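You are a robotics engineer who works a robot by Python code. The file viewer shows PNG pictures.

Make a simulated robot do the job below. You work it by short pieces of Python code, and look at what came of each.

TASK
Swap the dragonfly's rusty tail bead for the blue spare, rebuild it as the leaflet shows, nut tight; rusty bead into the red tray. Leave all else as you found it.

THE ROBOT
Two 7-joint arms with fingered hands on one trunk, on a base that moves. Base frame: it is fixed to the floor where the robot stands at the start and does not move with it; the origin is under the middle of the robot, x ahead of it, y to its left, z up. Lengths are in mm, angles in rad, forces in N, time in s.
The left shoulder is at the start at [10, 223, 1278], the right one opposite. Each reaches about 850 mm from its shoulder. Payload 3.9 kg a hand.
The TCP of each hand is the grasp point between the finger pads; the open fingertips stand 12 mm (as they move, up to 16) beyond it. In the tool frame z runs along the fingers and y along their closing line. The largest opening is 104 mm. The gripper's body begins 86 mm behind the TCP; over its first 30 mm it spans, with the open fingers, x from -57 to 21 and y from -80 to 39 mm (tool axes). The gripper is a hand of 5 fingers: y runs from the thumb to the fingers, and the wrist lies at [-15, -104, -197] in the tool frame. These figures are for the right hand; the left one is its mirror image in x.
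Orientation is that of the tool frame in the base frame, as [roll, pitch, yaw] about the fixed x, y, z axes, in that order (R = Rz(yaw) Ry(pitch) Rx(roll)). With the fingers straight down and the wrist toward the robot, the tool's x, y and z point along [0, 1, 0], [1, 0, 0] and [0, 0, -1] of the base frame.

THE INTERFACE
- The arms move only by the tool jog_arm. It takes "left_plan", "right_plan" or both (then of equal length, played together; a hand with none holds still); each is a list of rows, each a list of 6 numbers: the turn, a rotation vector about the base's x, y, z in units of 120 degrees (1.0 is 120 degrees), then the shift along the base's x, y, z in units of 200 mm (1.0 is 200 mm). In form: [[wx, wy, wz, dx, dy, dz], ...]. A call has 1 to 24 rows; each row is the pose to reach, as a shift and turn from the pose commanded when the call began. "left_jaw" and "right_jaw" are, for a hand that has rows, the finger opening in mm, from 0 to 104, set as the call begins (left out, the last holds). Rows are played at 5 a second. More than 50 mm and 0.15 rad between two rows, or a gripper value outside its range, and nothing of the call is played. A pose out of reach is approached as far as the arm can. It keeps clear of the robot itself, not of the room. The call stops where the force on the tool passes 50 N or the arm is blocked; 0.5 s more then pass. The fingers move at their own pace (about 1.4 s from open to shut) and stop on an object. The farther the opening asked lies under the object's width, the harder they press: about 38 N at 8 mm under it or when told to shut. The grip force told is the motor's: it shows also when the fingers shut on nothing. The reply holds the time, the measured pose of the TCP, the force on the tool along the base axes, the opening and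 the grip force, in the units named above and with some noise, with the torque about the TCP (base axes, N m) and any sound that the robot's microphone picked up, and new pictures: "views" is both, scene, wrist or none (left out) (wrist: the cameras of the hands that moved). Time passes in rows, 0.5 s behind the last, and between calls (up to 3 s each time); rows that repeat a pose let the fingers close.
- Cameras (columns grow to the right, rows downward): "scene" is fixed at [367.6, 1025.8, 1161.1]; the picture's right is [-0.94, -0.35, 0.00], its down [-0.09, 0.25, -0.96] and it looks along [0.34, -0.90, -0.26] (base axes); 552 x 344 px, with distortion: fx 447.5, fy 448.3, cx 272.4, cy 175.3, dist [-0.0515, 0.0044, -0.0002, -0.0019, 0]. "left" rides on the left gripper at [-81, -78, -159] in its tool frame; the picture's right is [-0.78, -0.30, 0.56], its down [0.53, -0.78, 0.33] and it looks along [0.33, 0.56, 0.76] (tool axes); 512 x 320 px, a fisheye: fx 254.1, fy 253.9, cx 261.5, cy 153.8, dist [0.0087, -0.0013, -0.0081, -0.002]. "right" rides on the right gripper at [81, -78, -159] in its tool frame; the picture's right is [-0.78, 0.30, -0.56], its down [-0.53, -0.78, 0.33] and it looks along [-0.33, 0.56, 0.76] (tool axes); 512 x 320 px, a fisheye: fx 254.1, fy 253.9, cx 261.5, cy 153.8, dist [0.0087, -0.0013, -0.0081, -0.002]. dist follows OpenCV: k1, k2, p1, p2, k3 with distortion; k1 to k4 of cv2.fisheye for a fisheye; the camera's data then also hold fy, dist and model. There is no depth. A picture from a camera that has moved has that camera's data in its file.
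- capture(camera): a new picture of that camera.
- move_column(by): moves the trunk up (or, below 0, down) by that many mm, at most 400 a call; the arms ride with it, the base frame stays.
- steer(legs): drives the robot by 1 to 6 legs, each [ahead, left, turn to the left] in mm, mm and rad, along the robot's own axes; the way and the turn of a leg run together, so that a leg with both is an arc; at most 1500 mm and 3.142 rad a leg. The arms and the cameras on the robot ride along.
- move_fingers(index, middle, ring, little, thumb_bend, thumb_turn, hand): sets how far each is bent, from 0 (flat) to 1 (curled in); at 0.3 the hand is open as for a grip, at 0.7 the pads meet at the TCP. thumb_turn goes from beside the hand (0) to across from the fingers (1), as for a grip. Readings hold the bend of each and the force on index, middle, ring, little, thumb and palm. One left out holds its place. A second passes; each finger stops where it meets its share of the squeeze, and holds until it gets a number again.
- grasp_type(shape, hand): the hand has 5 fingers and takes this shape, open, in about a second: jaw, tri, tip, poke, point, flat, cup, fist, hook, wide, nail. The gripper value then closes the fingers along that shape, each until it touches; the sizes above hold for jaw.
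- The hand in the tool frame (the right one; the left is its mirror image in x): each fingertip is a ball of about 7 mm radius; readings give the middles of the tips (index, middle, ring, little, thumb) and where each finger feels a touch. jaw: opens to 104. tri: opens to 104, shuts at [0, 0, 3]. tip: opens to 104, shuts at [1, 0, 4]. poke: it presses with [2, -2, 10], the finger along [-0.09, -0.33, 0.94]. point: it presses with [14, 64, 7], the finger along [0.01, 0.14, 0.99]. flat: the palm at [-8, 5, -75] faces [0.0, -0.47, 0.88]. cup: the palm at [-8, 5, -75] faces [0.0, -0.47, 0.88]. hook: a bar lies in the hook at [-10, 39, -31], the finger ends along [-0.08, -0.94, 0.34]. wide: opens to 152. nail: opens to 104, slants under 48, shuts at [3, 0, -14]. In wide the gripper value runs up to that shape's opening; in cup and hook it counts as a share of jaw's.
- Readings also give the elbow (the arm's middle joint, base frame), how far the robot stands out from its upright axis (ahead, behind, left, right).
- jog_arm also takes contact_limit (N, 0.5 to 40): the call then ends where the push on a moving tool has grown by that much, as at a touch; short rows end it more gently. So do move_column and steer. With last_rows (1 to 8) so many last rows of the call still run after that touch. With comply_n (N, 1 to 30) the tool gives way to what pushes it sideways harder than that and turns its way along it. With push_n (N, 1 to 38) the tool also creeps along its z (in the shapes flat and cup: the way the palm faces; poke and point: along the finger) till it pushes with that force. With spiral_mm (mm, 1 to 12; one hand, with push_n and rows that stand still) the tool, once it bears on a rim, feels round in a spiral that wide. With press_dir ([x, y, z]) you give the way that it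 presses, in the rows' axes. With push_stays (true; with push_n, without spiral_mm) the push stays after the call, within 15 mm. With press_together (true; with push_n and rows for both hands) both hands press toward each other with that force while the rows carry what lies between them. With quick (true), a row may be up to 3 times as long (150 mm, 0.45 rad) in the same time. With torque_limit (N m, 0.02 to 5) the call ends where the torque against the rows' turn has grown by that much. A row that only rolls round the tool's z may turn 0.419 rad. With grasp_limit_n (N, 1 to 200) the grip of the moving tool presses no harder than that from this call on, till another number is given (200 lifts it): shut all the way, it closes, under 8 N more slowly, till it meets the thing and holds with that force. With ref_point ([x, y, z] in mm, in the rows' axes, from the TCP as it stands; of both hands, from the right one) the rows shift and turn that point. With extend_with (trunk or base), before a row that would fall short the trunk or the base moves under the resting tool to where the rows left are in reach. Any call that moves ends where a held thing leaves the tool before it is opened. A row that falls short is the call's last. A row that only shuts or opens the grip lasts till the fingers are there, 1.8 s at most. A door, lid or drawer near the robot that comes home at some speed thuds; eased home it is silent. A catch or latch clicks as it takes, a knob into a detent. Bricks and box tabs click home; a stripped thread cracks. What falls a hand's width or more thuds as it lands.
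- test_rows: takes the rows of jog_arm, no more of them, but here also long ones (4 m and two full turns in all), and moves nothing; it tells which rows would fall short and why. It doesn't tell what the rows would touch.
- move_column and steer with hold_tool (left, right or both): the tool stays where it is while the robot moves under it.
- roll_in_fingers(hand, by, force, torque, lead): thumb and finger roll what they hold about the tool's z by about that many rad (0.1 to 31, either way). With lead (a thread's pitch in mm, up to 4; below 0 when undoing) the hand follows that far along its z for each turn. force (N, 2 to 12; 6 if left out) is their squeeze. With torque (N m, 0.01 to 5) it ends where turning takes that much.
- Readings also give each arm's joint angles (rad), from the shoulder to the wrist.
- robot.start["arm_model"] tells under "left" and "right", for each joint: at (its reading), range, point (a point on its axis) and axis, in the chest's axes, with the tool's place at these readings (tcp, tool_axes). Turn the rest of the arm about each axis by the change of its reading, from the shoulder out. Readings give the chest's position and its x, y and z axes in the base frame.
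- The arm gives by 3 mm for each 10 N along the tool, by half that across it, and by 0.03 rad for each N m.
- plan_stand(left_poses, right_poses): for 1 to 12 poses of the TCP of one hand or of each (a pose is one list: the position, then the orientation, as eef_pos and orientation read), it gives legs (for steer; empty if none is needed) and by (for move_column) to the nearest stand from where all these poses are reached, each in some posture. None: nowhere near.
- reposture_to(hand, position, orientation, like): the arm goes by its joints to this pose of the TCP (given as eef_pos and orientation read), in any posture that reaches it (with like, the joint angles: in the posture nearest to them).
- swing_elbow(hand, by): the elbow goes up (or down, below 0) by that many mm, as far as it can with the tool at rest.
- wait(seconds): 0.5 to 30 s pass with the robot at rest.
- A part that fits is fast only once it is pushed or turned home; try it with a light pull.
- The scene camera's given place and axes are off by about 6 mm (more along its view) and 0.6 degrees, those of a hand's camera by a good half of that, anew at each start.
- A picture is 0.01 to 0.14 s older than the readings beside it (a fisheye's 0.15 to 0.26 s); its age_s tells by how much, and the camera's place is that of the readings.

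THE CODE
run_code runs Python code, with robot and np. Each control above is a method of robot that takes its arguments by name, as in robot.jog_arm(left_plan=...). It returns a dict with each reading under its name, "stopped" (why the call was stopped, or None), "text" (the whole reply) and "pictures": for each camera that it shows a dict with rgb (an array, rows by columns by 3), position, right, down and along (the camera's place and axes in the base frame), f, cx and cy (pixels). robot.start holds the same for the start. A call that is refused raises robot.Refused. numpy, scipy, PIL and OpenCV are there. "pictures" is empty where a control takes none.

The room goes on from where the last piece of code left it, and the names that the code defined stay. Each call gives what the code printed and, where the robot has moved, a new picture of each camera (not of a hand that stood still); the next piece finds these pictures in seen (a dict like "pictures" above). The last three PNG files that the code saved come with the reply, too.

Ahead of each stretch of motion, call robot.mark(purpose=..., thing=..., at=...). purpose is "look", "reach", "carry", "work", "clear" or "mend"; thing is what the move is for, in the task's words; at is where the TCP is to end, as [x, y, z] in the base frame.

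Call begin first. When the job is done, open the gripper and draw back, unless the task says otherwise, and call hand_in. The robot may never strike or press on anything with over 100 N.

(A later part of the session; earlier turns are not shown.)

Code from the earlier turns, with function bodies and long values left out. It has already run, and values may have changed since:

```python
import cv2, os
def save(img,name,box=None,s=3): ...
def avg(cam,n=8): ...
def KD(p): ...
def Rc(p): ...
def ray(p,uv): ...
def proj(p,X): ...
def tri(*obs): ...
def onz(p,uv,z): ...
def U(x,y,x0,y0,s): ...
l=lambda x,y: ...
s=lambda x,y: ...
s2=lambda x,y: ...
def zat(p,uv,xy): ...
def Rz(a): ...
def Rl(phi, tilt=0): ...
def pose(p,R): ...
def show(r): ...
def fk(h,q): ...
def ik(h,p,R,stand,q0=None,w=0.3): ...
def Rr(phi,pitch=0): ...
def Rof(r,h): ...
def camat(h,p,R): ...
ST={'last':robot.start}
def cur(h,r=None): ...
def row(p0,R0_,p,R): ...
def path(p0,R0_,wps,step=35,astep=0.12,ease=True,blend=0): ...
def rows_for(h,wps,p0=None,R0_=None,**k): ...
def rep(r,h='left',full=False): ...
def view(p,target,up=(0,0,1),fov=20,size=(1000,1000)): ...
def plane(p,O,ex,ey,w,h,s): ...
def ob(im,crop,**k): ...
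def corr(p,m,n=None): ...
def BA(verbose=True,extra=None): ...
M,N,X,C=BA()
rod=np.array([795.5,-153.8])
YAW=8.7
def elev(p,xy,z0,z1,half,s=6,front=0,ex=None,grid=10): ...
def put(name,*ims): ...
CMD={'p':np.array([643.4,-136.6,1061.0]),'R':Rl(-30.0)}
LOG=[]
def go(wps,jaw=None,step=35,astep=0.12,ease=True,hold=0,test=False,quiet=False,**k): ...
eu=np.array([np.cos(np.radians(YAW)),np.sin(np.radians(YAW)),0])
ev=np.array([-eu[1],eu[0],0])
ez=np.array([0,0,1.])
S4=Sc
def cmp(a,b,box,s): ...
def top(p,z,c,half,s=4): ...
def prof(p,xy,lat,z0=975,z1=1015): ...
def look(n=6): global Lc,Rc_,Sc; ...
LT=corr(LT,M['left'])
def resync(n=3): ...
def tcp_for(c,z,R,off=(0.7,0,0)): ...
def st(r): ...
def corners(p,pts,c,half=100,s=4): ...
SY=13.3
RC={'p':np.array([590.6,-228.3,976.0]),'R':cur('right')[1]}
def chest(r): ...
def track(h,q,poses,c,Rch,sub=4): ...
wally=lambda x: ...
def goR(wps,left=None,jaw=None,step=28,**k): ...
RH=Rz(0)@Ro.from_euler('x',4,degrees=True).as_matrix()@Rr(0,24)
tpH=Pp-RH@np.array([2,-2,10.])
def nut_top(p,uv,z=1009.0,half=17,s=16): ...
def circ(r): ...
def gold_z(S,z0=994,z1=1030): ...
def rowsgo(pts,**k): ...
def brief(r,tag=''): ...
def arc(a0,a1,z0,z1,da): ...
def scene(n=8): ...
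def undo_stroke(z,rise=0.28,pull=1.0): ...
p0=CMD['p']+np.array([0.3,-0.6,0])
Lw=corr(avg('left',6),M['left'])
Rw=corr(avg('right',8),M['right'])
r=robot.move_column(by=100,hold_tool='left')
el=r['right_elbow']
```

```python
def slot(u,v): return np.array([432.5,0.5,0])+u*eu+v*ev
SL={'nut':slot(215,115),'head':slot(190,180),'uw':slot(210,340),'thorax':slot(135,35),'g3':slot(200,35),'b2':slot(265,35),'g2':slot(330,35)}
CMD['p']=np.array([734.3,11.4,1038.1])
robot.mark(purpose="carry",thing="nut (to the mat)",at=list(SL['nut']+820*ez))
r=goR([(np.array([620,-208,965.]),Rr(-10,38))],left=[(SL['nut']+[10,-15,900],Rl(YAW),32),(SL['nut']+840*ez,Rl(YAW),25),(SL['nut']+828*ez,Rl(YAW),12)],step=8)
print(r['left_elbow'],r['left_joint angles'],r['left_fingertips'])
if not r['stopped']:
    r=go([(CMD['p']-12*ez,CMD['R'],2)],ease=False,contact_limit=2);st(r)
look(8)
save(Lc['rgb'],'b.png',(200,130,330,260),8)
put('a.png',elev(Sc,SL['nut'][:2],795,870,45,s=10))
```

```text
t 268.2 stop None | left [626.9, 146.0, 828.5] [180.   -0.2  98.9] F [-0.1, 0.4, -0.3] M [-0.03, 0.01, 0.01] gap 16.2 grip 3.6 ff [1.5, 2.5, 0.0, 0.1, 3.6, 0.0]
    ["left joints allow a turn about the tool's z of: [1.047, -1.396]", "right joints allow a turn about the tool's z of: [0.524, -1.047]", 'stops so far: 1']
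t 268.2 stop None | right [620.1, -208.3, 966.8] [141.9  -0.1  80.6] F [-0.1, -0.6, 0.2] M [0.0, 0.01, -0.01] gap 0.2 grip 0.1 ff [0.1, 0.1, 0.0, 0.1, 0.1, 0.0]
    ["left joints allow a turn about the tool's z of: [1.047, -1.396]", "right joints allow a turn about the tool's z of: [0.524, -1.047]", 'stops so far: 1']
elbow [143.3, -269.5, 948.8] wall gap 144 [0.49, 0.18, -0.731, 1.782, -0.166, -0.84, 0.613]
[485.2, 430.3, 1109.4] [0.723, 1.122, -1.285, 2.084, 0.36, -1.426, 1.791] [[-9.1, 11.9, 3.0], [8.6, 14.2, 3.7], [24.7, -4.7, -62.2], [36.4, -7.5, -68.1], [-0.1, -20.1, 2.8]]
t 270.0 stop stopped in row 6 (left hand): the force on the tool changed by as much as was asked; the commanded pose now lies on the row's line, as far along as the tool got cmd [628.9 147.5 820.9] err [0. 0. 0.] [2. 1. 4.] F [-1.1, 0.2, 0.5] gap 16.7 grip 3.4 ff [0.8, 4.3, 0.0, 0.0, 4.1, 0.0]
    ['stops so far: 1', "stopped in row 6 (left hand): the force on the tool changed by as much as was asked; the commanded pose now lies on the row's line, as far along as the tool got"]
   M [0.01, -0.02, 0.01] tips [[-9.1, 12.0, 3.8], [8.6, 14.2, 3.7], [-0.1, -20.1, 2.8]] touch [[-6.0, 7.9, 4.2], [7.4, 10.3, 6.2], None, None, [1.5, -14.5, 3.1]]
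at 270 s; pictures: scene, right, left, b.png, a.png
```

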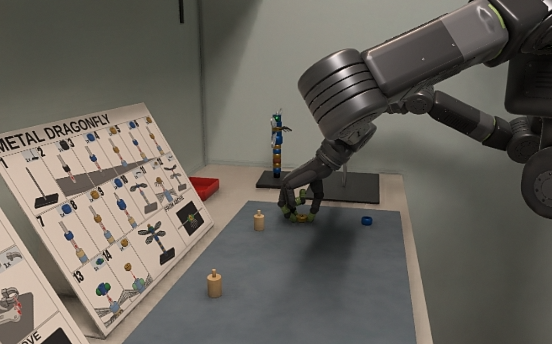

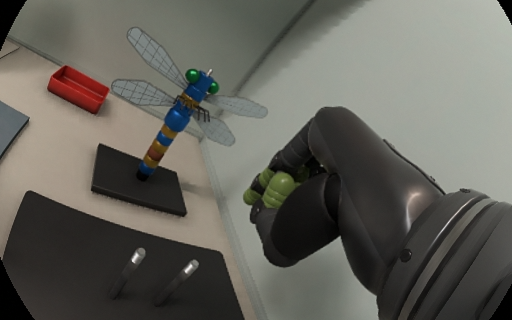

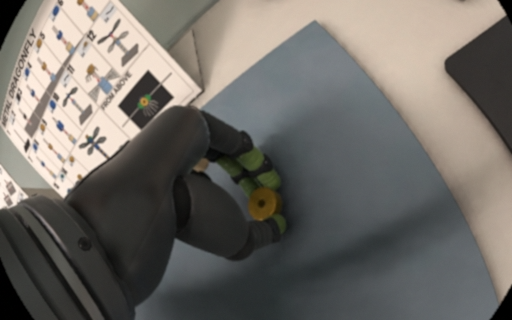

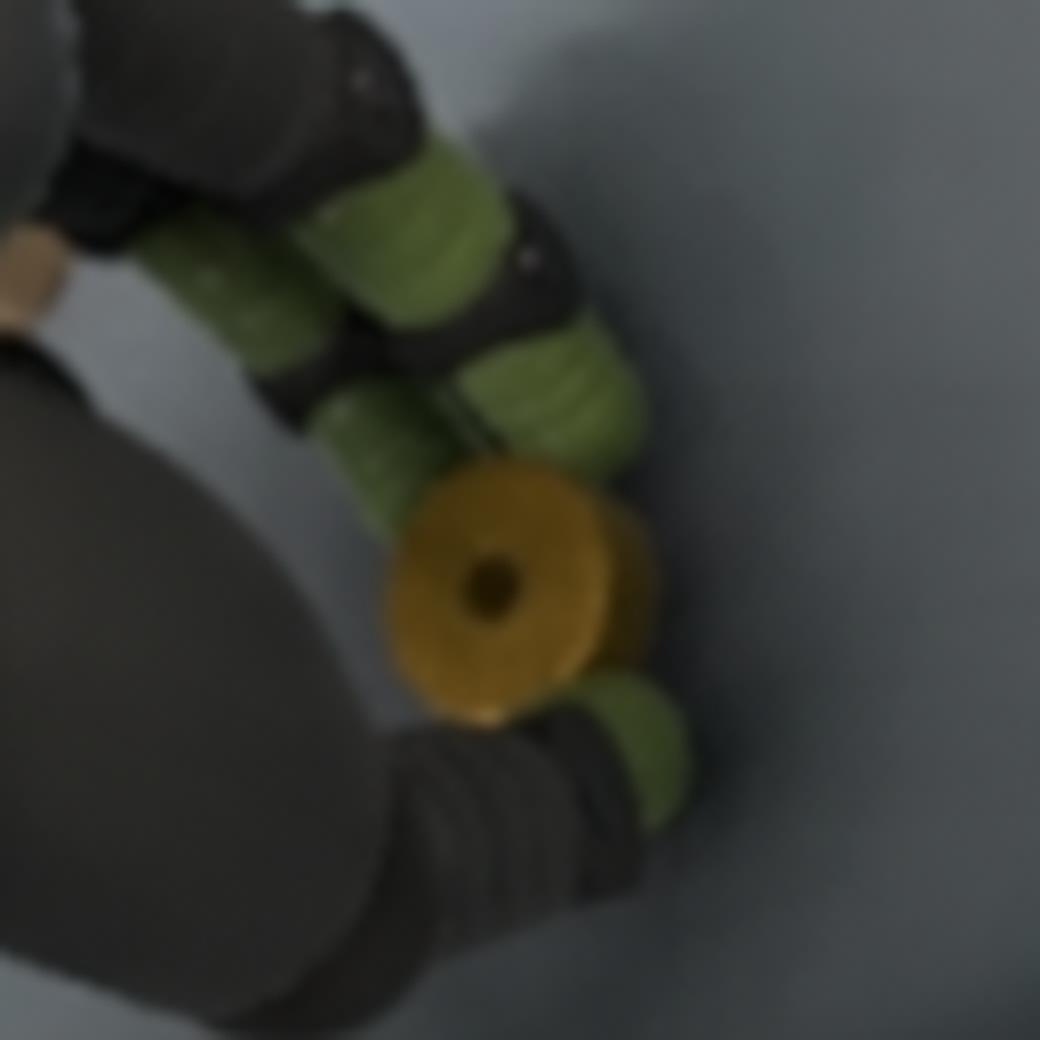

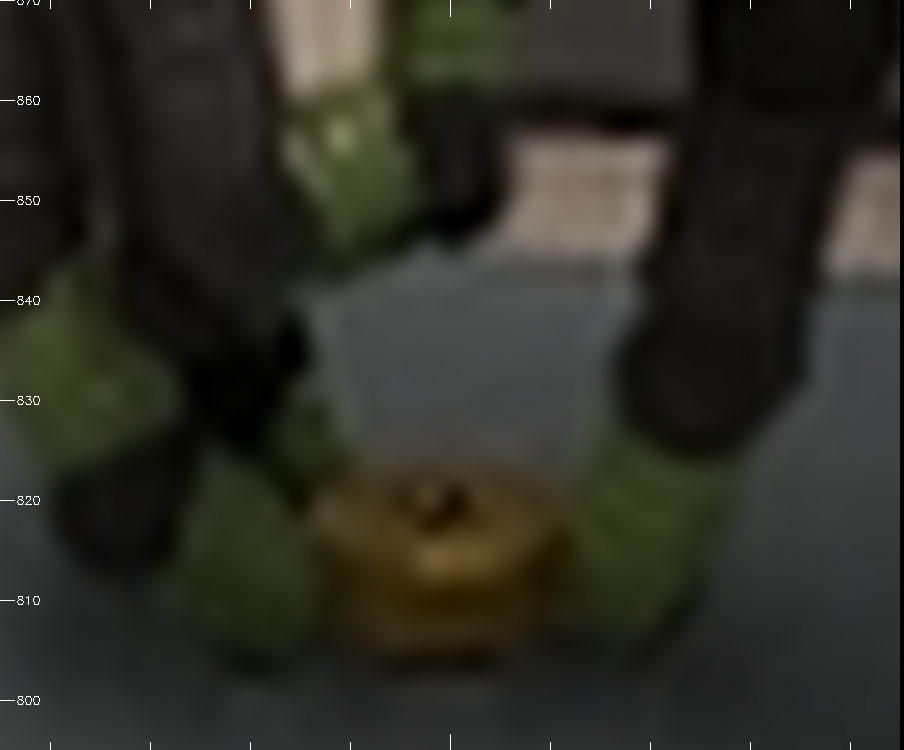

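```python
def camL(rgb=None):
    c=dict(LT);c['position']=CMD['p']+CMD['R']@LT['position'];Mx=CMD['R']@Rc(LT);c['right'],c['down'],c['along']=Mx.T
    c['rgb']=avg('left',8)['rgb'] if rgb is None else rgb;return c
def tview(c,ctr,z,half=25,s=12,rings=(),yaw=None):
    a=np.radians(SY if yaw is None else yaw);u_=np.array([np.cos(a),np.sin(a),0]);v_=np.array([-u_[1],u_[0],0])
    O=np.array([ctr[0],ctr[1],z])+half*u_+half*v_
    im=plane(c,O,-v_,-u_,2*half,2*half,s).copy();n=int(half*s)
    cv2.line(im,(n-7,n),(n+7,n),(255,255,255),1);cv2.line(im,(n,n-7),(n,n+7),(255,255,255),1)
    for rr in rings:
        for t in range(0,360,10): cv2.circle(im,(int(round(n+rr*s*np.cos(np.radians(t)))),int(round(n+rr*s*np.sin(np.radians(t))))),1,(255,255,255),-1)
    TV.update(O=O,u=u_,v=v_,s=s)
    return im
TV={}
def tvp(x,y): return TV['O']-TV['v']*x/TV['s']-TV['u']*y/TV['s']
PL={}
CMD['p']=np.array([627.8,146.6,820.7]);CMD['R']=Rl(YAW)
PL['nut']=dict(p=CMD['p'].copy(),R=CMD['R'].copy())
SY=13.5;rodc=np.array([796.6,-153.0,0])
OFF3=(0.8,-2.0,0)
robot.mark(purpose="clear",thing="nut",at=list(CMD['p']+30*ez))
r=go([(CMD['p'],CMD['R'])],jaw=38)
cN=camL();put('b.png',tview(cN,CMD['p'],819.5,rings=(12.5,),yaw=YAW))
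pH=tcp_for(rodc,990,Rl(SY),OFF3)
robot.mark(purpose="reach",thing="head",at=list(pH))
r=go([(CMD['p']+25*ez,CMD['R'],18),(np.array([660,70,930.]),Rl(10),42),(np.array([730,-90,1030.]),Rl(SY),42),(pH+[-10,6,42],Rl(SY),35),(pH+30*ez,Rl(SY),15),(pH,Rl(SY),12)]);print(r['left_elbow'],r['left_joint angles'])
look(8);cL=camL(Lc['rgb'])
put('a.png',tview(cL,rodc,995.5,rings=(12,)),elev(Rc_,rodc[:2],960,1030,40,s=8))
```

```text
t 271.5 stop None cmd [627.8 146.6 820.7] err [1.2 1.2 0.1] [4. 1. 4.] F [0.1, -0.3, 0.5] gap 39.2 grip 0.1 ff [0.0, 0.0, 0.0, 0.1, 0.0, 0.0]
    ['stops so far: 1']
t 275.8 stop None cmd [ 798.7 -153.3  990. ] err [-1.4  0.5  0.7] [-1.  1. -6.] F [-0.5, -1.2, 1.0] gap 38.8 grip 0.0 ff [0.1, 0.0, 0.0, 0.0, 0.0, 0.0]
    ['stops so far: 1']
[539.0, 102.0, 1170.9] [1.37, 0.141, -1.197, 0.785, 0.552, -1.501, 1.335]
at 276 s; pictures: scene, left, b.png, a.png
```

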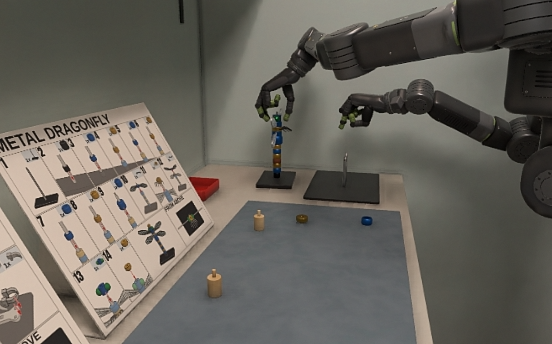

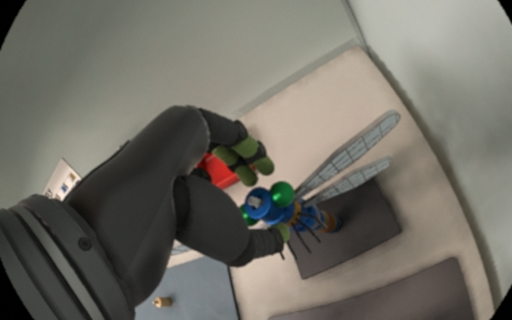

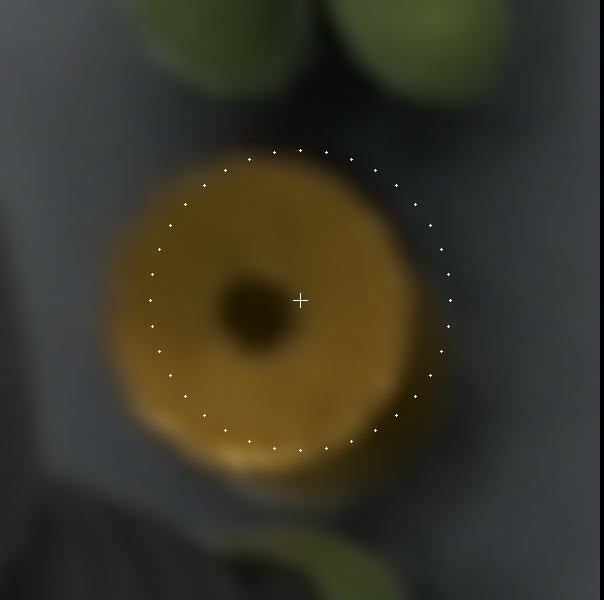

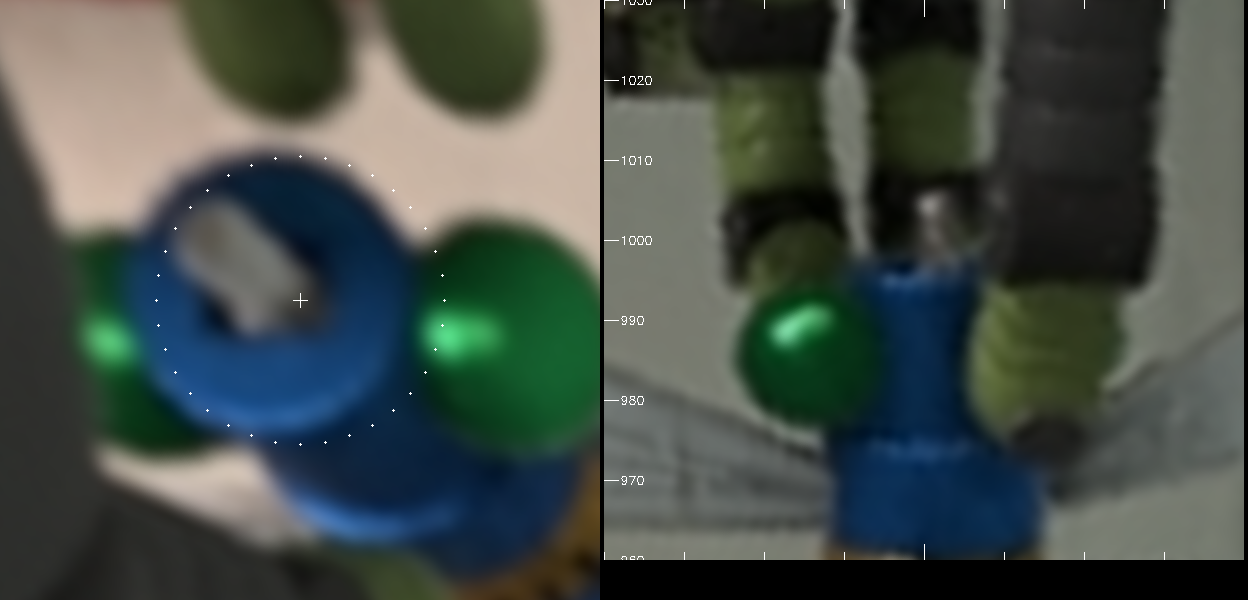

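```python
DZ=2.2
PL['nut']['c']=PL['nut']['p']+np.array([0,0,0])-1.8*eu+2.6*ev
su=np.array([np.cos(np.radians(SY)),np.sin(np.radians(SY)),0]);sv=np.array([-su[1],su[0],0])
rodc=rodc+0.2*su+1.5*sv;print(rodc)
OFF3=(1.0,-2.0,0)
def grip(p,R,f=7,hold=7):
    r=rowsgo([(p,R)]*hold,left_jaw=0,grasp_limit_n=f);brief(r,'grip');st(r);return r
def brief(r,tag=''):
    print(tag,'t',r['time_s'],r['stopped'] or '','cmd',CMD['p'],'err',LOG[-1][2],LOG[-1][3].round(),'F',r['left_ft_force'],'gap',r['left_finger_gap'],'ff',r['left_finger forces'][:5])
    extra=[l for l in r['text'].split('\n') if not l.startswith(('left_','right_','time_s','trunk','robot x','stands','chest','left joints allow','right joints allow','stops so far','stopped in'))]
    if extra: print('   ',extra)
pH=tcp_for(rodc,992,Rl(SY),OFF3)
r=grip(pH,Rl(SY))
look(8);cL=camL(Lc['rgb']);i1=tview(cL,rodc,997,rings=(12,))
robot.mark(purpose="carry",thing="head",at=list(pH+45*ez))
if min(r['left_finger forces'][i] for i in (0,1,4))>1:
    r=go([(pH+6*ez,Rl(SY),3),(pH+46*ez,Rl(SY),6)],contact_limit=6);st(r)
look(8);cL=camL(Lc['rgb'])
put('a.png',i1,tview(cL,rodc,997+46,rings=(12,)))
put('b.png',elev(Rc_,rodc[:2],960,1060,40,s=8),elev(Sc,rodc[:2],960,1060,40,s=8))
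```

```text
[ 796.4 -151.5    0. ]
grip t 277.7  cmd [ 798.6 -152.   992. ] err [-3.   0.2 -1.6] [-1.  1. -6.] F [-1.0, 1.2, 0.3] gap 15.9 ff [3.4, 4.1, 0.0, 0.0, 7.7]
   M [0.0, -0.02, 0.01] tips [[-9.1, 12.5, 3.9], [7.9, 13.2, 4.1], [0.1, -18.8, 2.4]] touch [[-6.6, 9.2, 3.7], [6.0, 8.9, 5.1], None, None, [-1.2, -12.7, 3.1]]
t 280.2 stop None cmd [ 798.6 -152.  1038. ] err [-1.  -0.1 -1.1] [-1.  1. -6.] F [-0.5, 0.5, -0.3] gap 15.8 grip 6.9 ff [3.7, 4.1, 0.0, 0.1, 7.3, 0.1]
    ['stops so far: 1']
   M [-0.02, 0.01, -0.01] tips [[-9.1, 12.5, 3.9], [9.1, 13.1, 3.2], [-1.4, -19.1, 3.1]] touch [[-7.1, 8.3, 4.2], [6.7, 8.1, 3.9], None, None, [-0.6, -14.5, 3.0]]
at 280 s; pictures: scene, left, a.png, b.png
```

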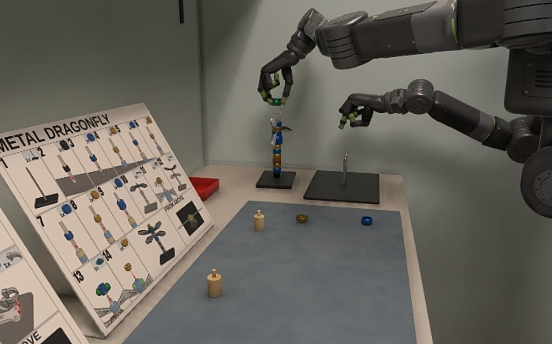

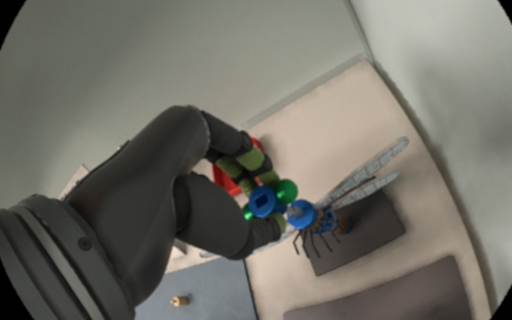

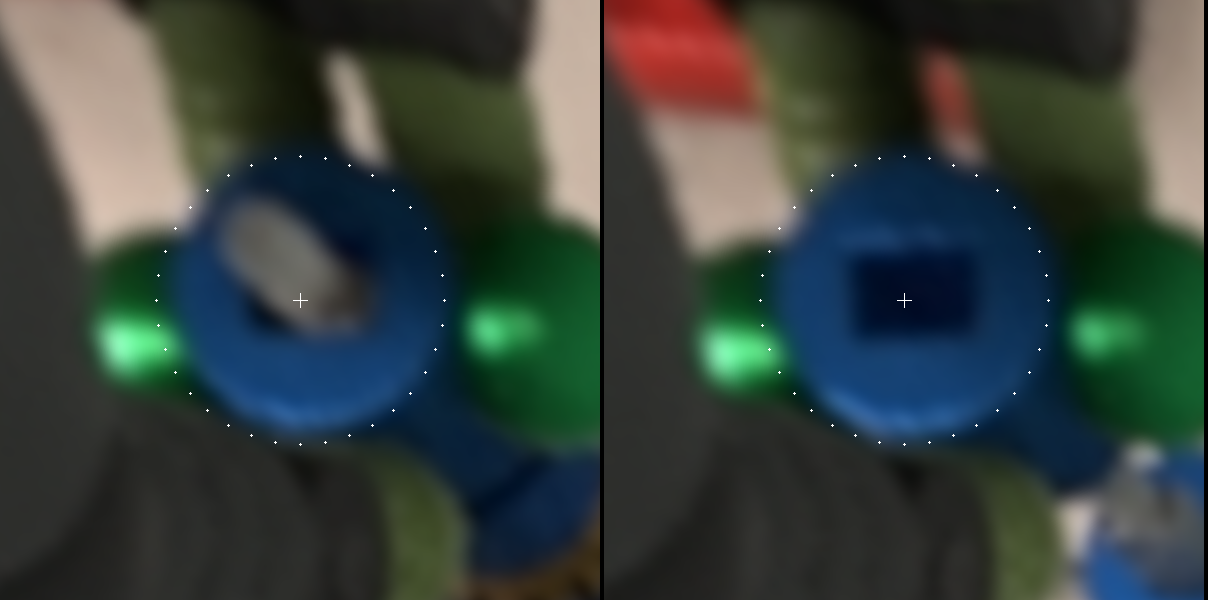

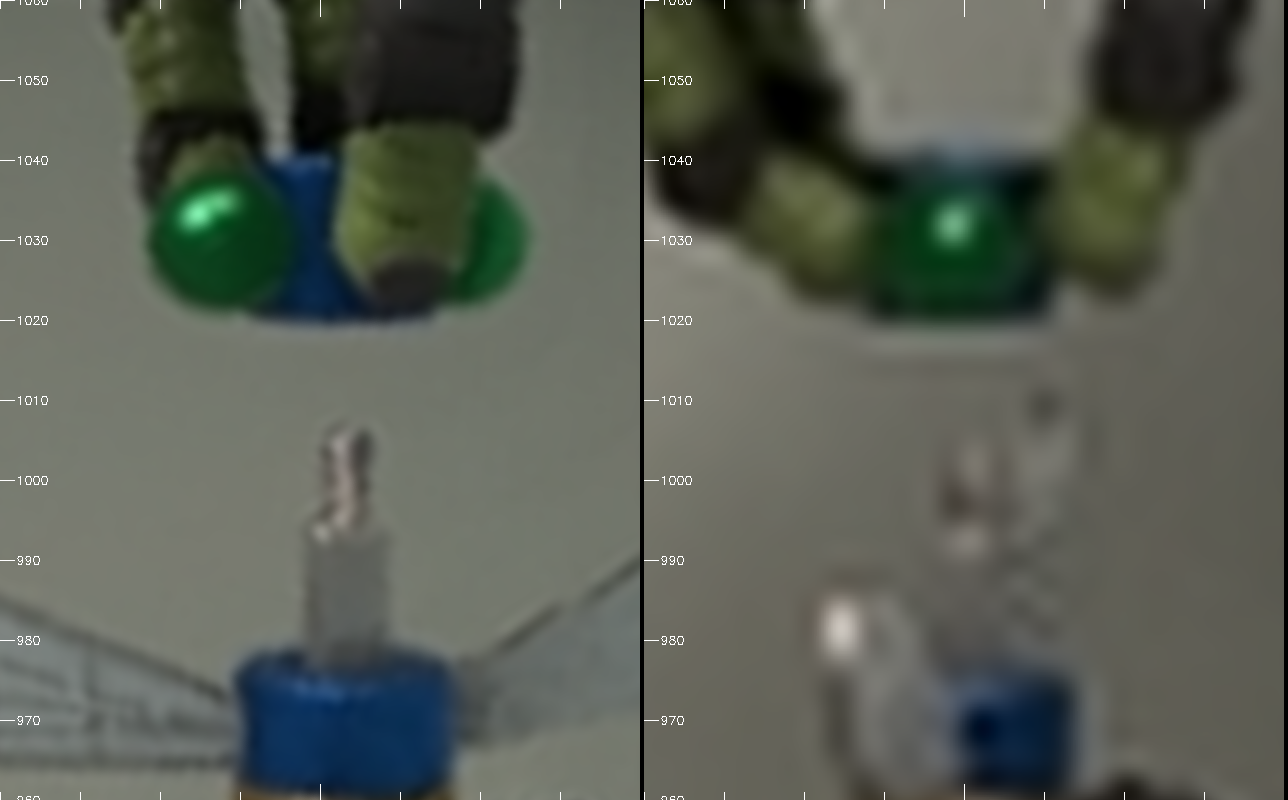

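```python
REF={'head':dict(L=cL,R=Rc_,S=Sc,p=CMD['p'].copy())}
def touch(dz=10,lim=2.0,step=2):
    p0=CMD['p'].copy();R0_=CMD['R'].copy();n=int(np.ceil(dz/step))
    r=rowsgo([(p0-ez*dz*(i+1)/n,R0_) for i in range(n)],contact_limit=lim)
    if r['stopped']:
        e=np.mean([l[2] for l in LOG[-3:-1]],0)
        CMD['p']=np.array([p0[0],p0[1],r['left_eef_pos'][2]-e[2]]);CMD['R']=R0_
    brief(r,'touch');return r
def travel(wps,jaw=None,wait=0,step=40,astep=0.12,**k):
    pts=[(CMD['p'],CMD['R'])]*wait+path(CMD['p'],CMD['R'],wps,step=step,astep=astep)
    if jaw is not None: k['left_jaw']=jaw
    rw=[row(CMD['p'],CMD['R'],p,R) for p,R in pts];assert len(rw)<=24,len(rw)
    t=robot.test_rows(left_plan=rw)['text'];assert t.startswith('every row'),t
    r=rowsgo(pts,**k);brief(r,'go');print('    elbow',r['left_elbow'],r['left_joint angles']);return r
Rk=Rl(SY)
robot.mark(purpose="carry",thing="head (to the mat)",at=list(SL['head']+821*ez))
r=travel([(np.array([735,-85,1036.]),Rk,30),(np.array([650,110,930.]),Rk),(SL['head']+[8,-12,860],Rk),(SL['head']+827*ez,Rk,16)])
r=touch(10)
PL['head']=dict(p=CMD['p'].copy(),R=Rk)
cN=camL();put('b.png',tview(cN,CMD['p']+Rk@OFF3,CMD['p'][2]+5.5,rings=(12,)))
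```

```text
go t 284.5  cmd [593.1 207.2 827. ] err [-1.2  0.1 -0.2] [-2.  1. -6.] F [-0.3, 0.9, -0.5] gap 15.7 ff [3.7, 4.2, 0.1, 0.0, 6.9]
    elbow [454.6, 477.5, 1143.1] [0.565, 1.297, -1.253, 2.22, 0.293, -1.391, 1.927]
touch t 285.8 stopped in row 4 (left hand): the force on the tool changed by as much as was asked; the commanded pose now lies on the row's line, as far along as the tool got cmd [593.1 207.2 822.1] err [0. 0. 0.] [0. 0. 0.] F [0.5, -1.1, 0.4] gap 15.6 ff [4.0, 4.3, 0.1, 0.0, 7.4]
at 286 s; pictures: scene, left, b.png
```

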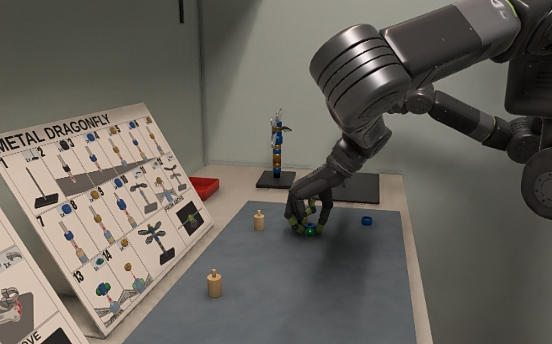

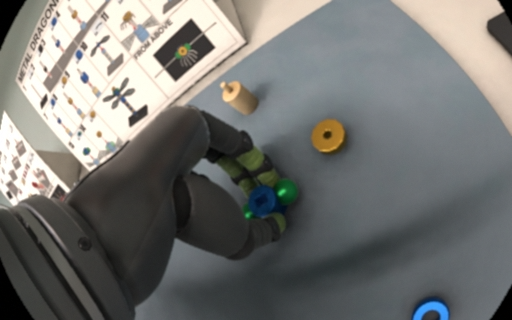

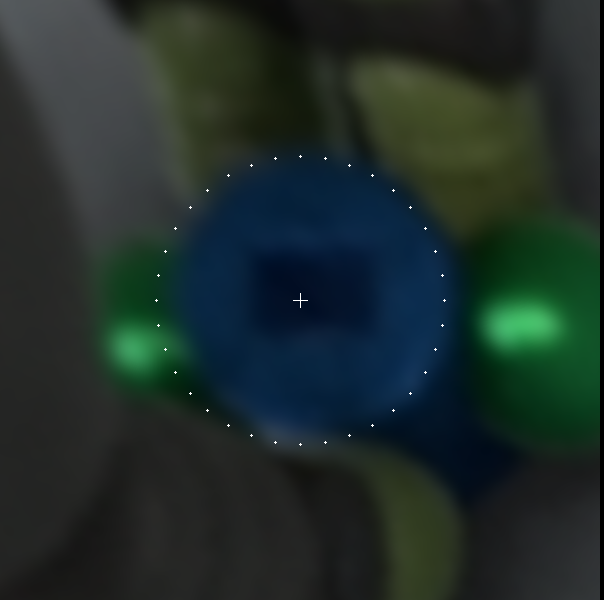

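```python
cHead=cN;PL['head']['c']=CMD['p']+Rk@np.array([0.0,-1.3,0])
put('b.png',tview(cHead,X['g1'],849,rings=(3,),half=30),tview(cHead,X['g1'],837,rings=(11,),half=30),tview(cHead,PL['nut']['c'],821,rings=(12.5,),half=20))
rodc=rodc+0.6*su-0.8*sv
robot.mark(purpose="clear",thing="head",at=list(CMD['p']+30*ez))
r=rowsgo([(CMD['p'],CMD['R'])],left_jaw=41)
pU=tcp_for(rodc,977,Rk,OFF3)
robot.mark(purpose="reach",thing="upper wings",at=list(pU))
r=travel([(CMD['p']+28*ez,Rk,18),(np.array([650,100,930.]),Rk,44),(np.array([730,-90,1030.]),Rk,44),(pU+[-10,6,52],Rk,35),(pU+40*ez,Rk,15),(pU,Rk,13)])
look(8);cL=camL(Lc['rgb'])
put('a.png',tview(cL,rodc,977.7,rings=(13.5,)),elev(Rc_,rodc[:2],940,1020,40,s=8))
```

```text
go t 292.1  cmd [ 799.4 -152.6  977. ] err [-0.1  1.7 -0.3] [-2.  1. -6.] F [-0.6, -0.2, 0.2] gap 40.4 ff [0.0, 0.0, 0.1, 0.0, 0.0]
    elbow [537.2, 99.9, 1160.7] [1.339, 0.133, -1.157, 0.771, 0.503, -1.489, 1.325]
at 292 s; pictures: scene, left, b.png, a.png
```

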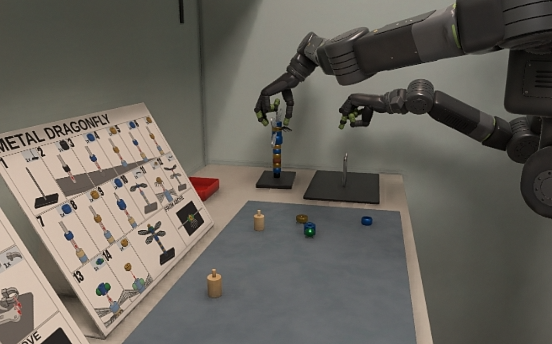

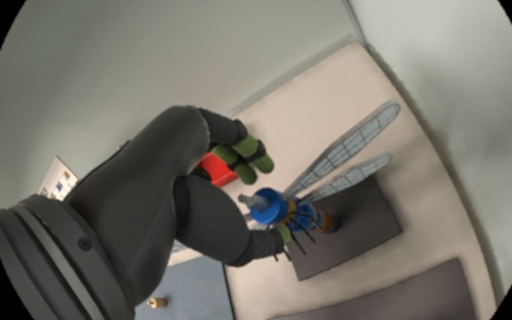

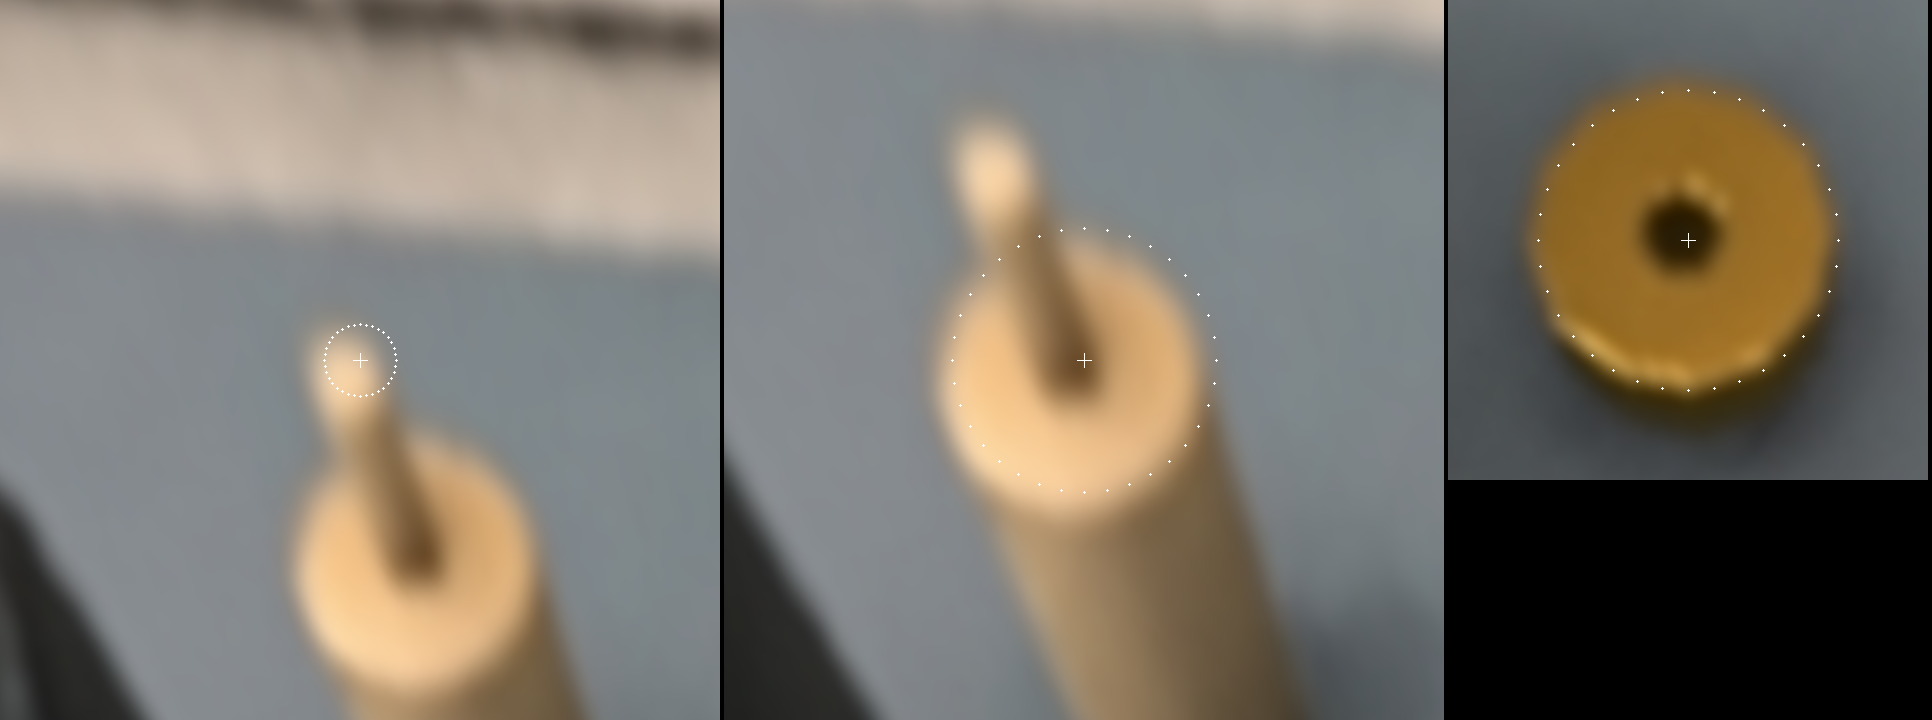

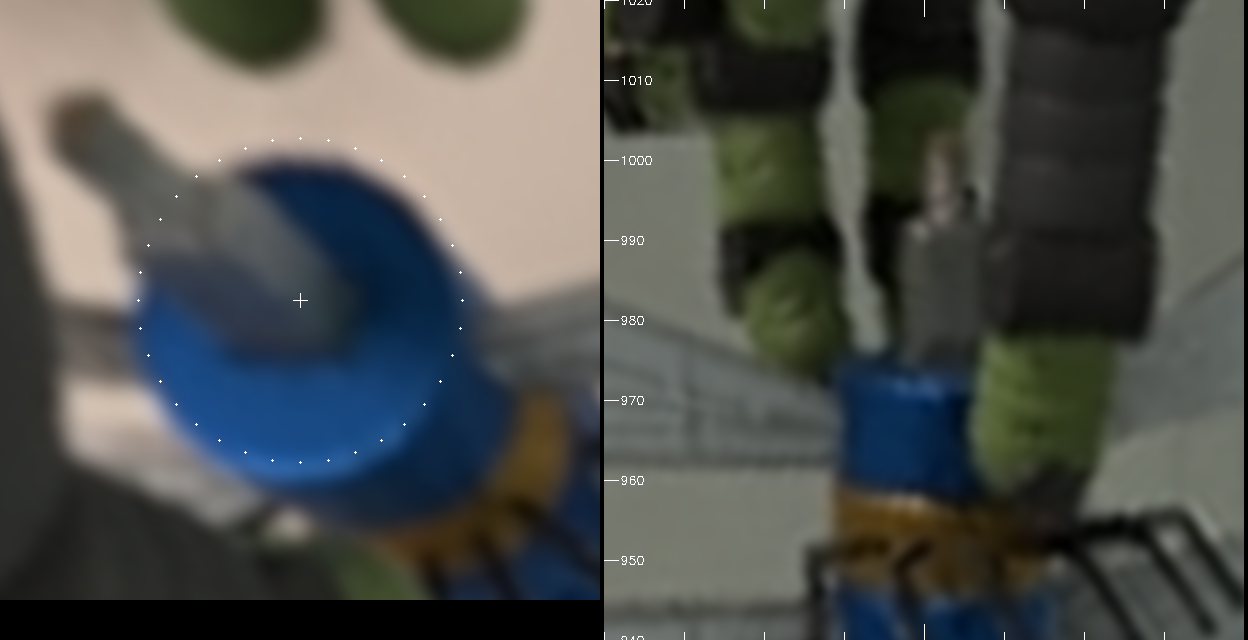

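```python
PEG1=np.array([*X['g1'][:2],0])-1.5*su+1.3*sv
rodc=rodc-1.6*su+0.4*sv;print(rodc)
pU=tcp_for(rodc,977,Rk,OFF3)
r=grip(pU,Rk)
look(8);cL=camL(Lc['rgb']);i1=tview(cL,rodc,977.7,rings=(13.5,))
robot.mark(purpose="carry",thing="upper wings",at=list(pU+58*ez))
if min(r['left_finger forces'][i] for i in (0,1,4))>1:
    r=rowsgo(path(pU,Rk,[(pU+6*ez,Rk,3),(pU+58*ez,Rk,6)]),contact_limit=6);brief(r);st(r)
look(8);cL=camL(Lc['rgb'])
put('a.png',i1,tview(cL,rodc,977.7+58,rings=(13.5,)))
put('b.png',elev(Rc_,rodc[:2],950,1070,60,s=7),elev(Sc,rodc[:2],950,1070,50,s=7))
REF['uw']=dict(L=cL,R=Rc_,S=Sc,p=CMD['p'].copy())
```

```text
[ 795.6 -152.1    0. ]
grip t 294.0  cmd [ 797.7 -152.6  977. ] err [ 0.1 -0.4  1.2] [-1.  1. -6.] F [0.8, -1.2, 0.7] gap 19.4 ff [2.6, 4.3, 0.0, 0.1, 5.1]
   M [0.02, -0.02, -0.03] tips [[-8.3, 13.5, 4.1], [8.9, 13.5, 4.4], [0.4, -23.7, 3.6]] touch [[-5.3, 8.5, 3.7], [7.2, 8.8, 4.0], None, None, [1.0, -16.8, 4.2]]
 t 297.0  cmd [ 797.7 -152.6 1035. ] err [-1.9 -0.5  1. ] [-2.  1. -6.] F [-0.5, -0.3, -0.1] gap 18.1 ff [1.7, 3.5, 0.0, 0.0, 5.2]
   M [0.0, -0.02, -0.01] tips [[-8.3, 13.5, 4.1], [9.0, 14.2, 4.4], [0.4, -23.7, 3.6]] touch [[-5.5, 9.2, 4.3], [7.7, 8.5, 4.0], None, None, [1.4, -17.0, 2.1]]
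at 297 s; pictures: scene, left, a.png, b.png
```

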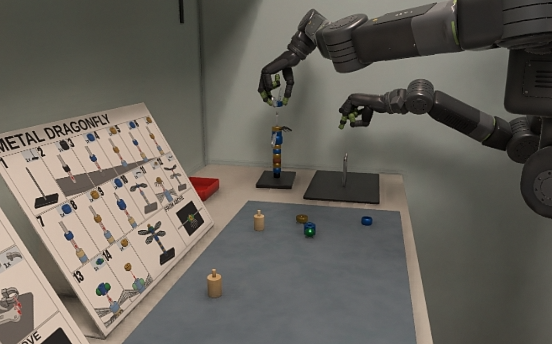

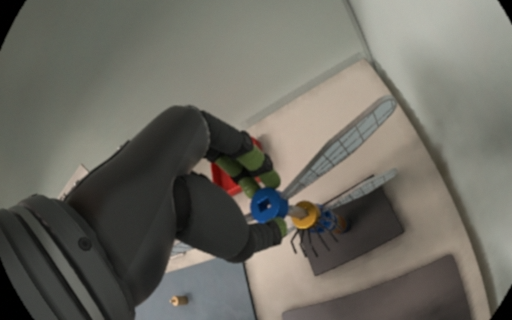

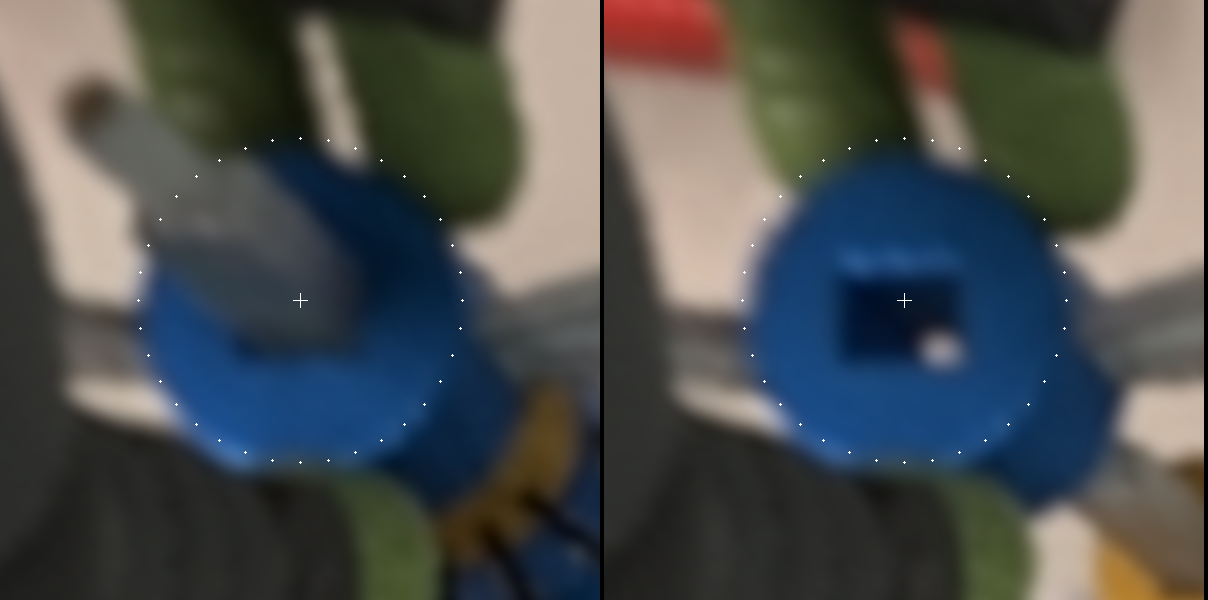

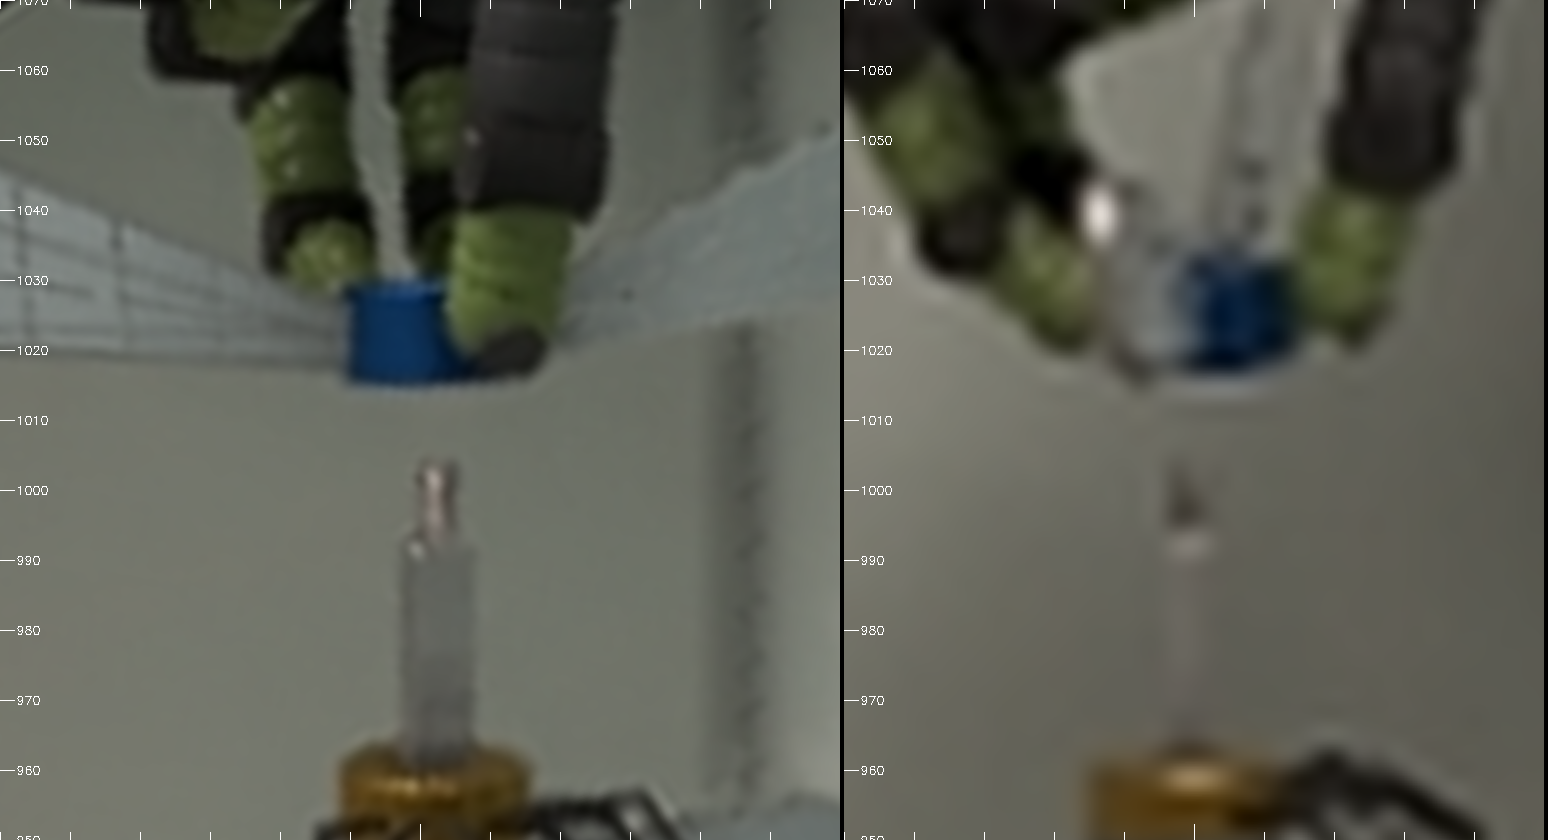

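```python
robot.mark(purpose="carry",thing="upper wings (to the mat)",at=list(SL['uw']+821*ez))
r=travel([(np.array([745,-100,1034.]),Rk,28),(np.array([640,200,930.]),Rk),(SL['uw']+[6,-15,870],Rk),(SL['uw']+840*ez,Rk,20),(SL['uw']+826*ez,Rk,14)])
r=touch(10)
PL['uw']=dict(p=CMD['p'].copy(),R=Rk)
cUW=camL();put('b.png',tview(cUW,CMD['p']+Rk@OFF3,CMD['p'][2]+0.5,rings=(13.5,)),tview(cUW,X['g2'],837,rings=(11,),half=30))
look(6);save(Sc['rgb'],'a.png',(190,170,370,320),7)
```

```text
go t 301.9  cmd [588.7 368.4 826. ] err [ 0.5 -0.3 -1. ] [-1. -1. -2.] F [0.3, 0.0, -0.8] gap 16.8 ff [1.5, 4.4, 0.0, 0.0, 5.2]
    elbow [399.3, 527.1, 1260.6] [0.487, 1.735, -1.456, 2.154, 0.119, -0.85, 2.117]
touch t 303.3 stopped in row 4 (left hand): the force on the tool changed by as much as was asked; the commanded pose now lies on the row's line, as far along as the tool got cmd [588.7 368.4 820.9] err [0. 0. 0.] [0. 0. 0.] F [-0.4, 0.3, 1.5] gap 18.1 ff [1.6, 4.3, 0.1, 0.1, 5.1]
at 303 s; pictures: scene, left, b.png, a.png
```

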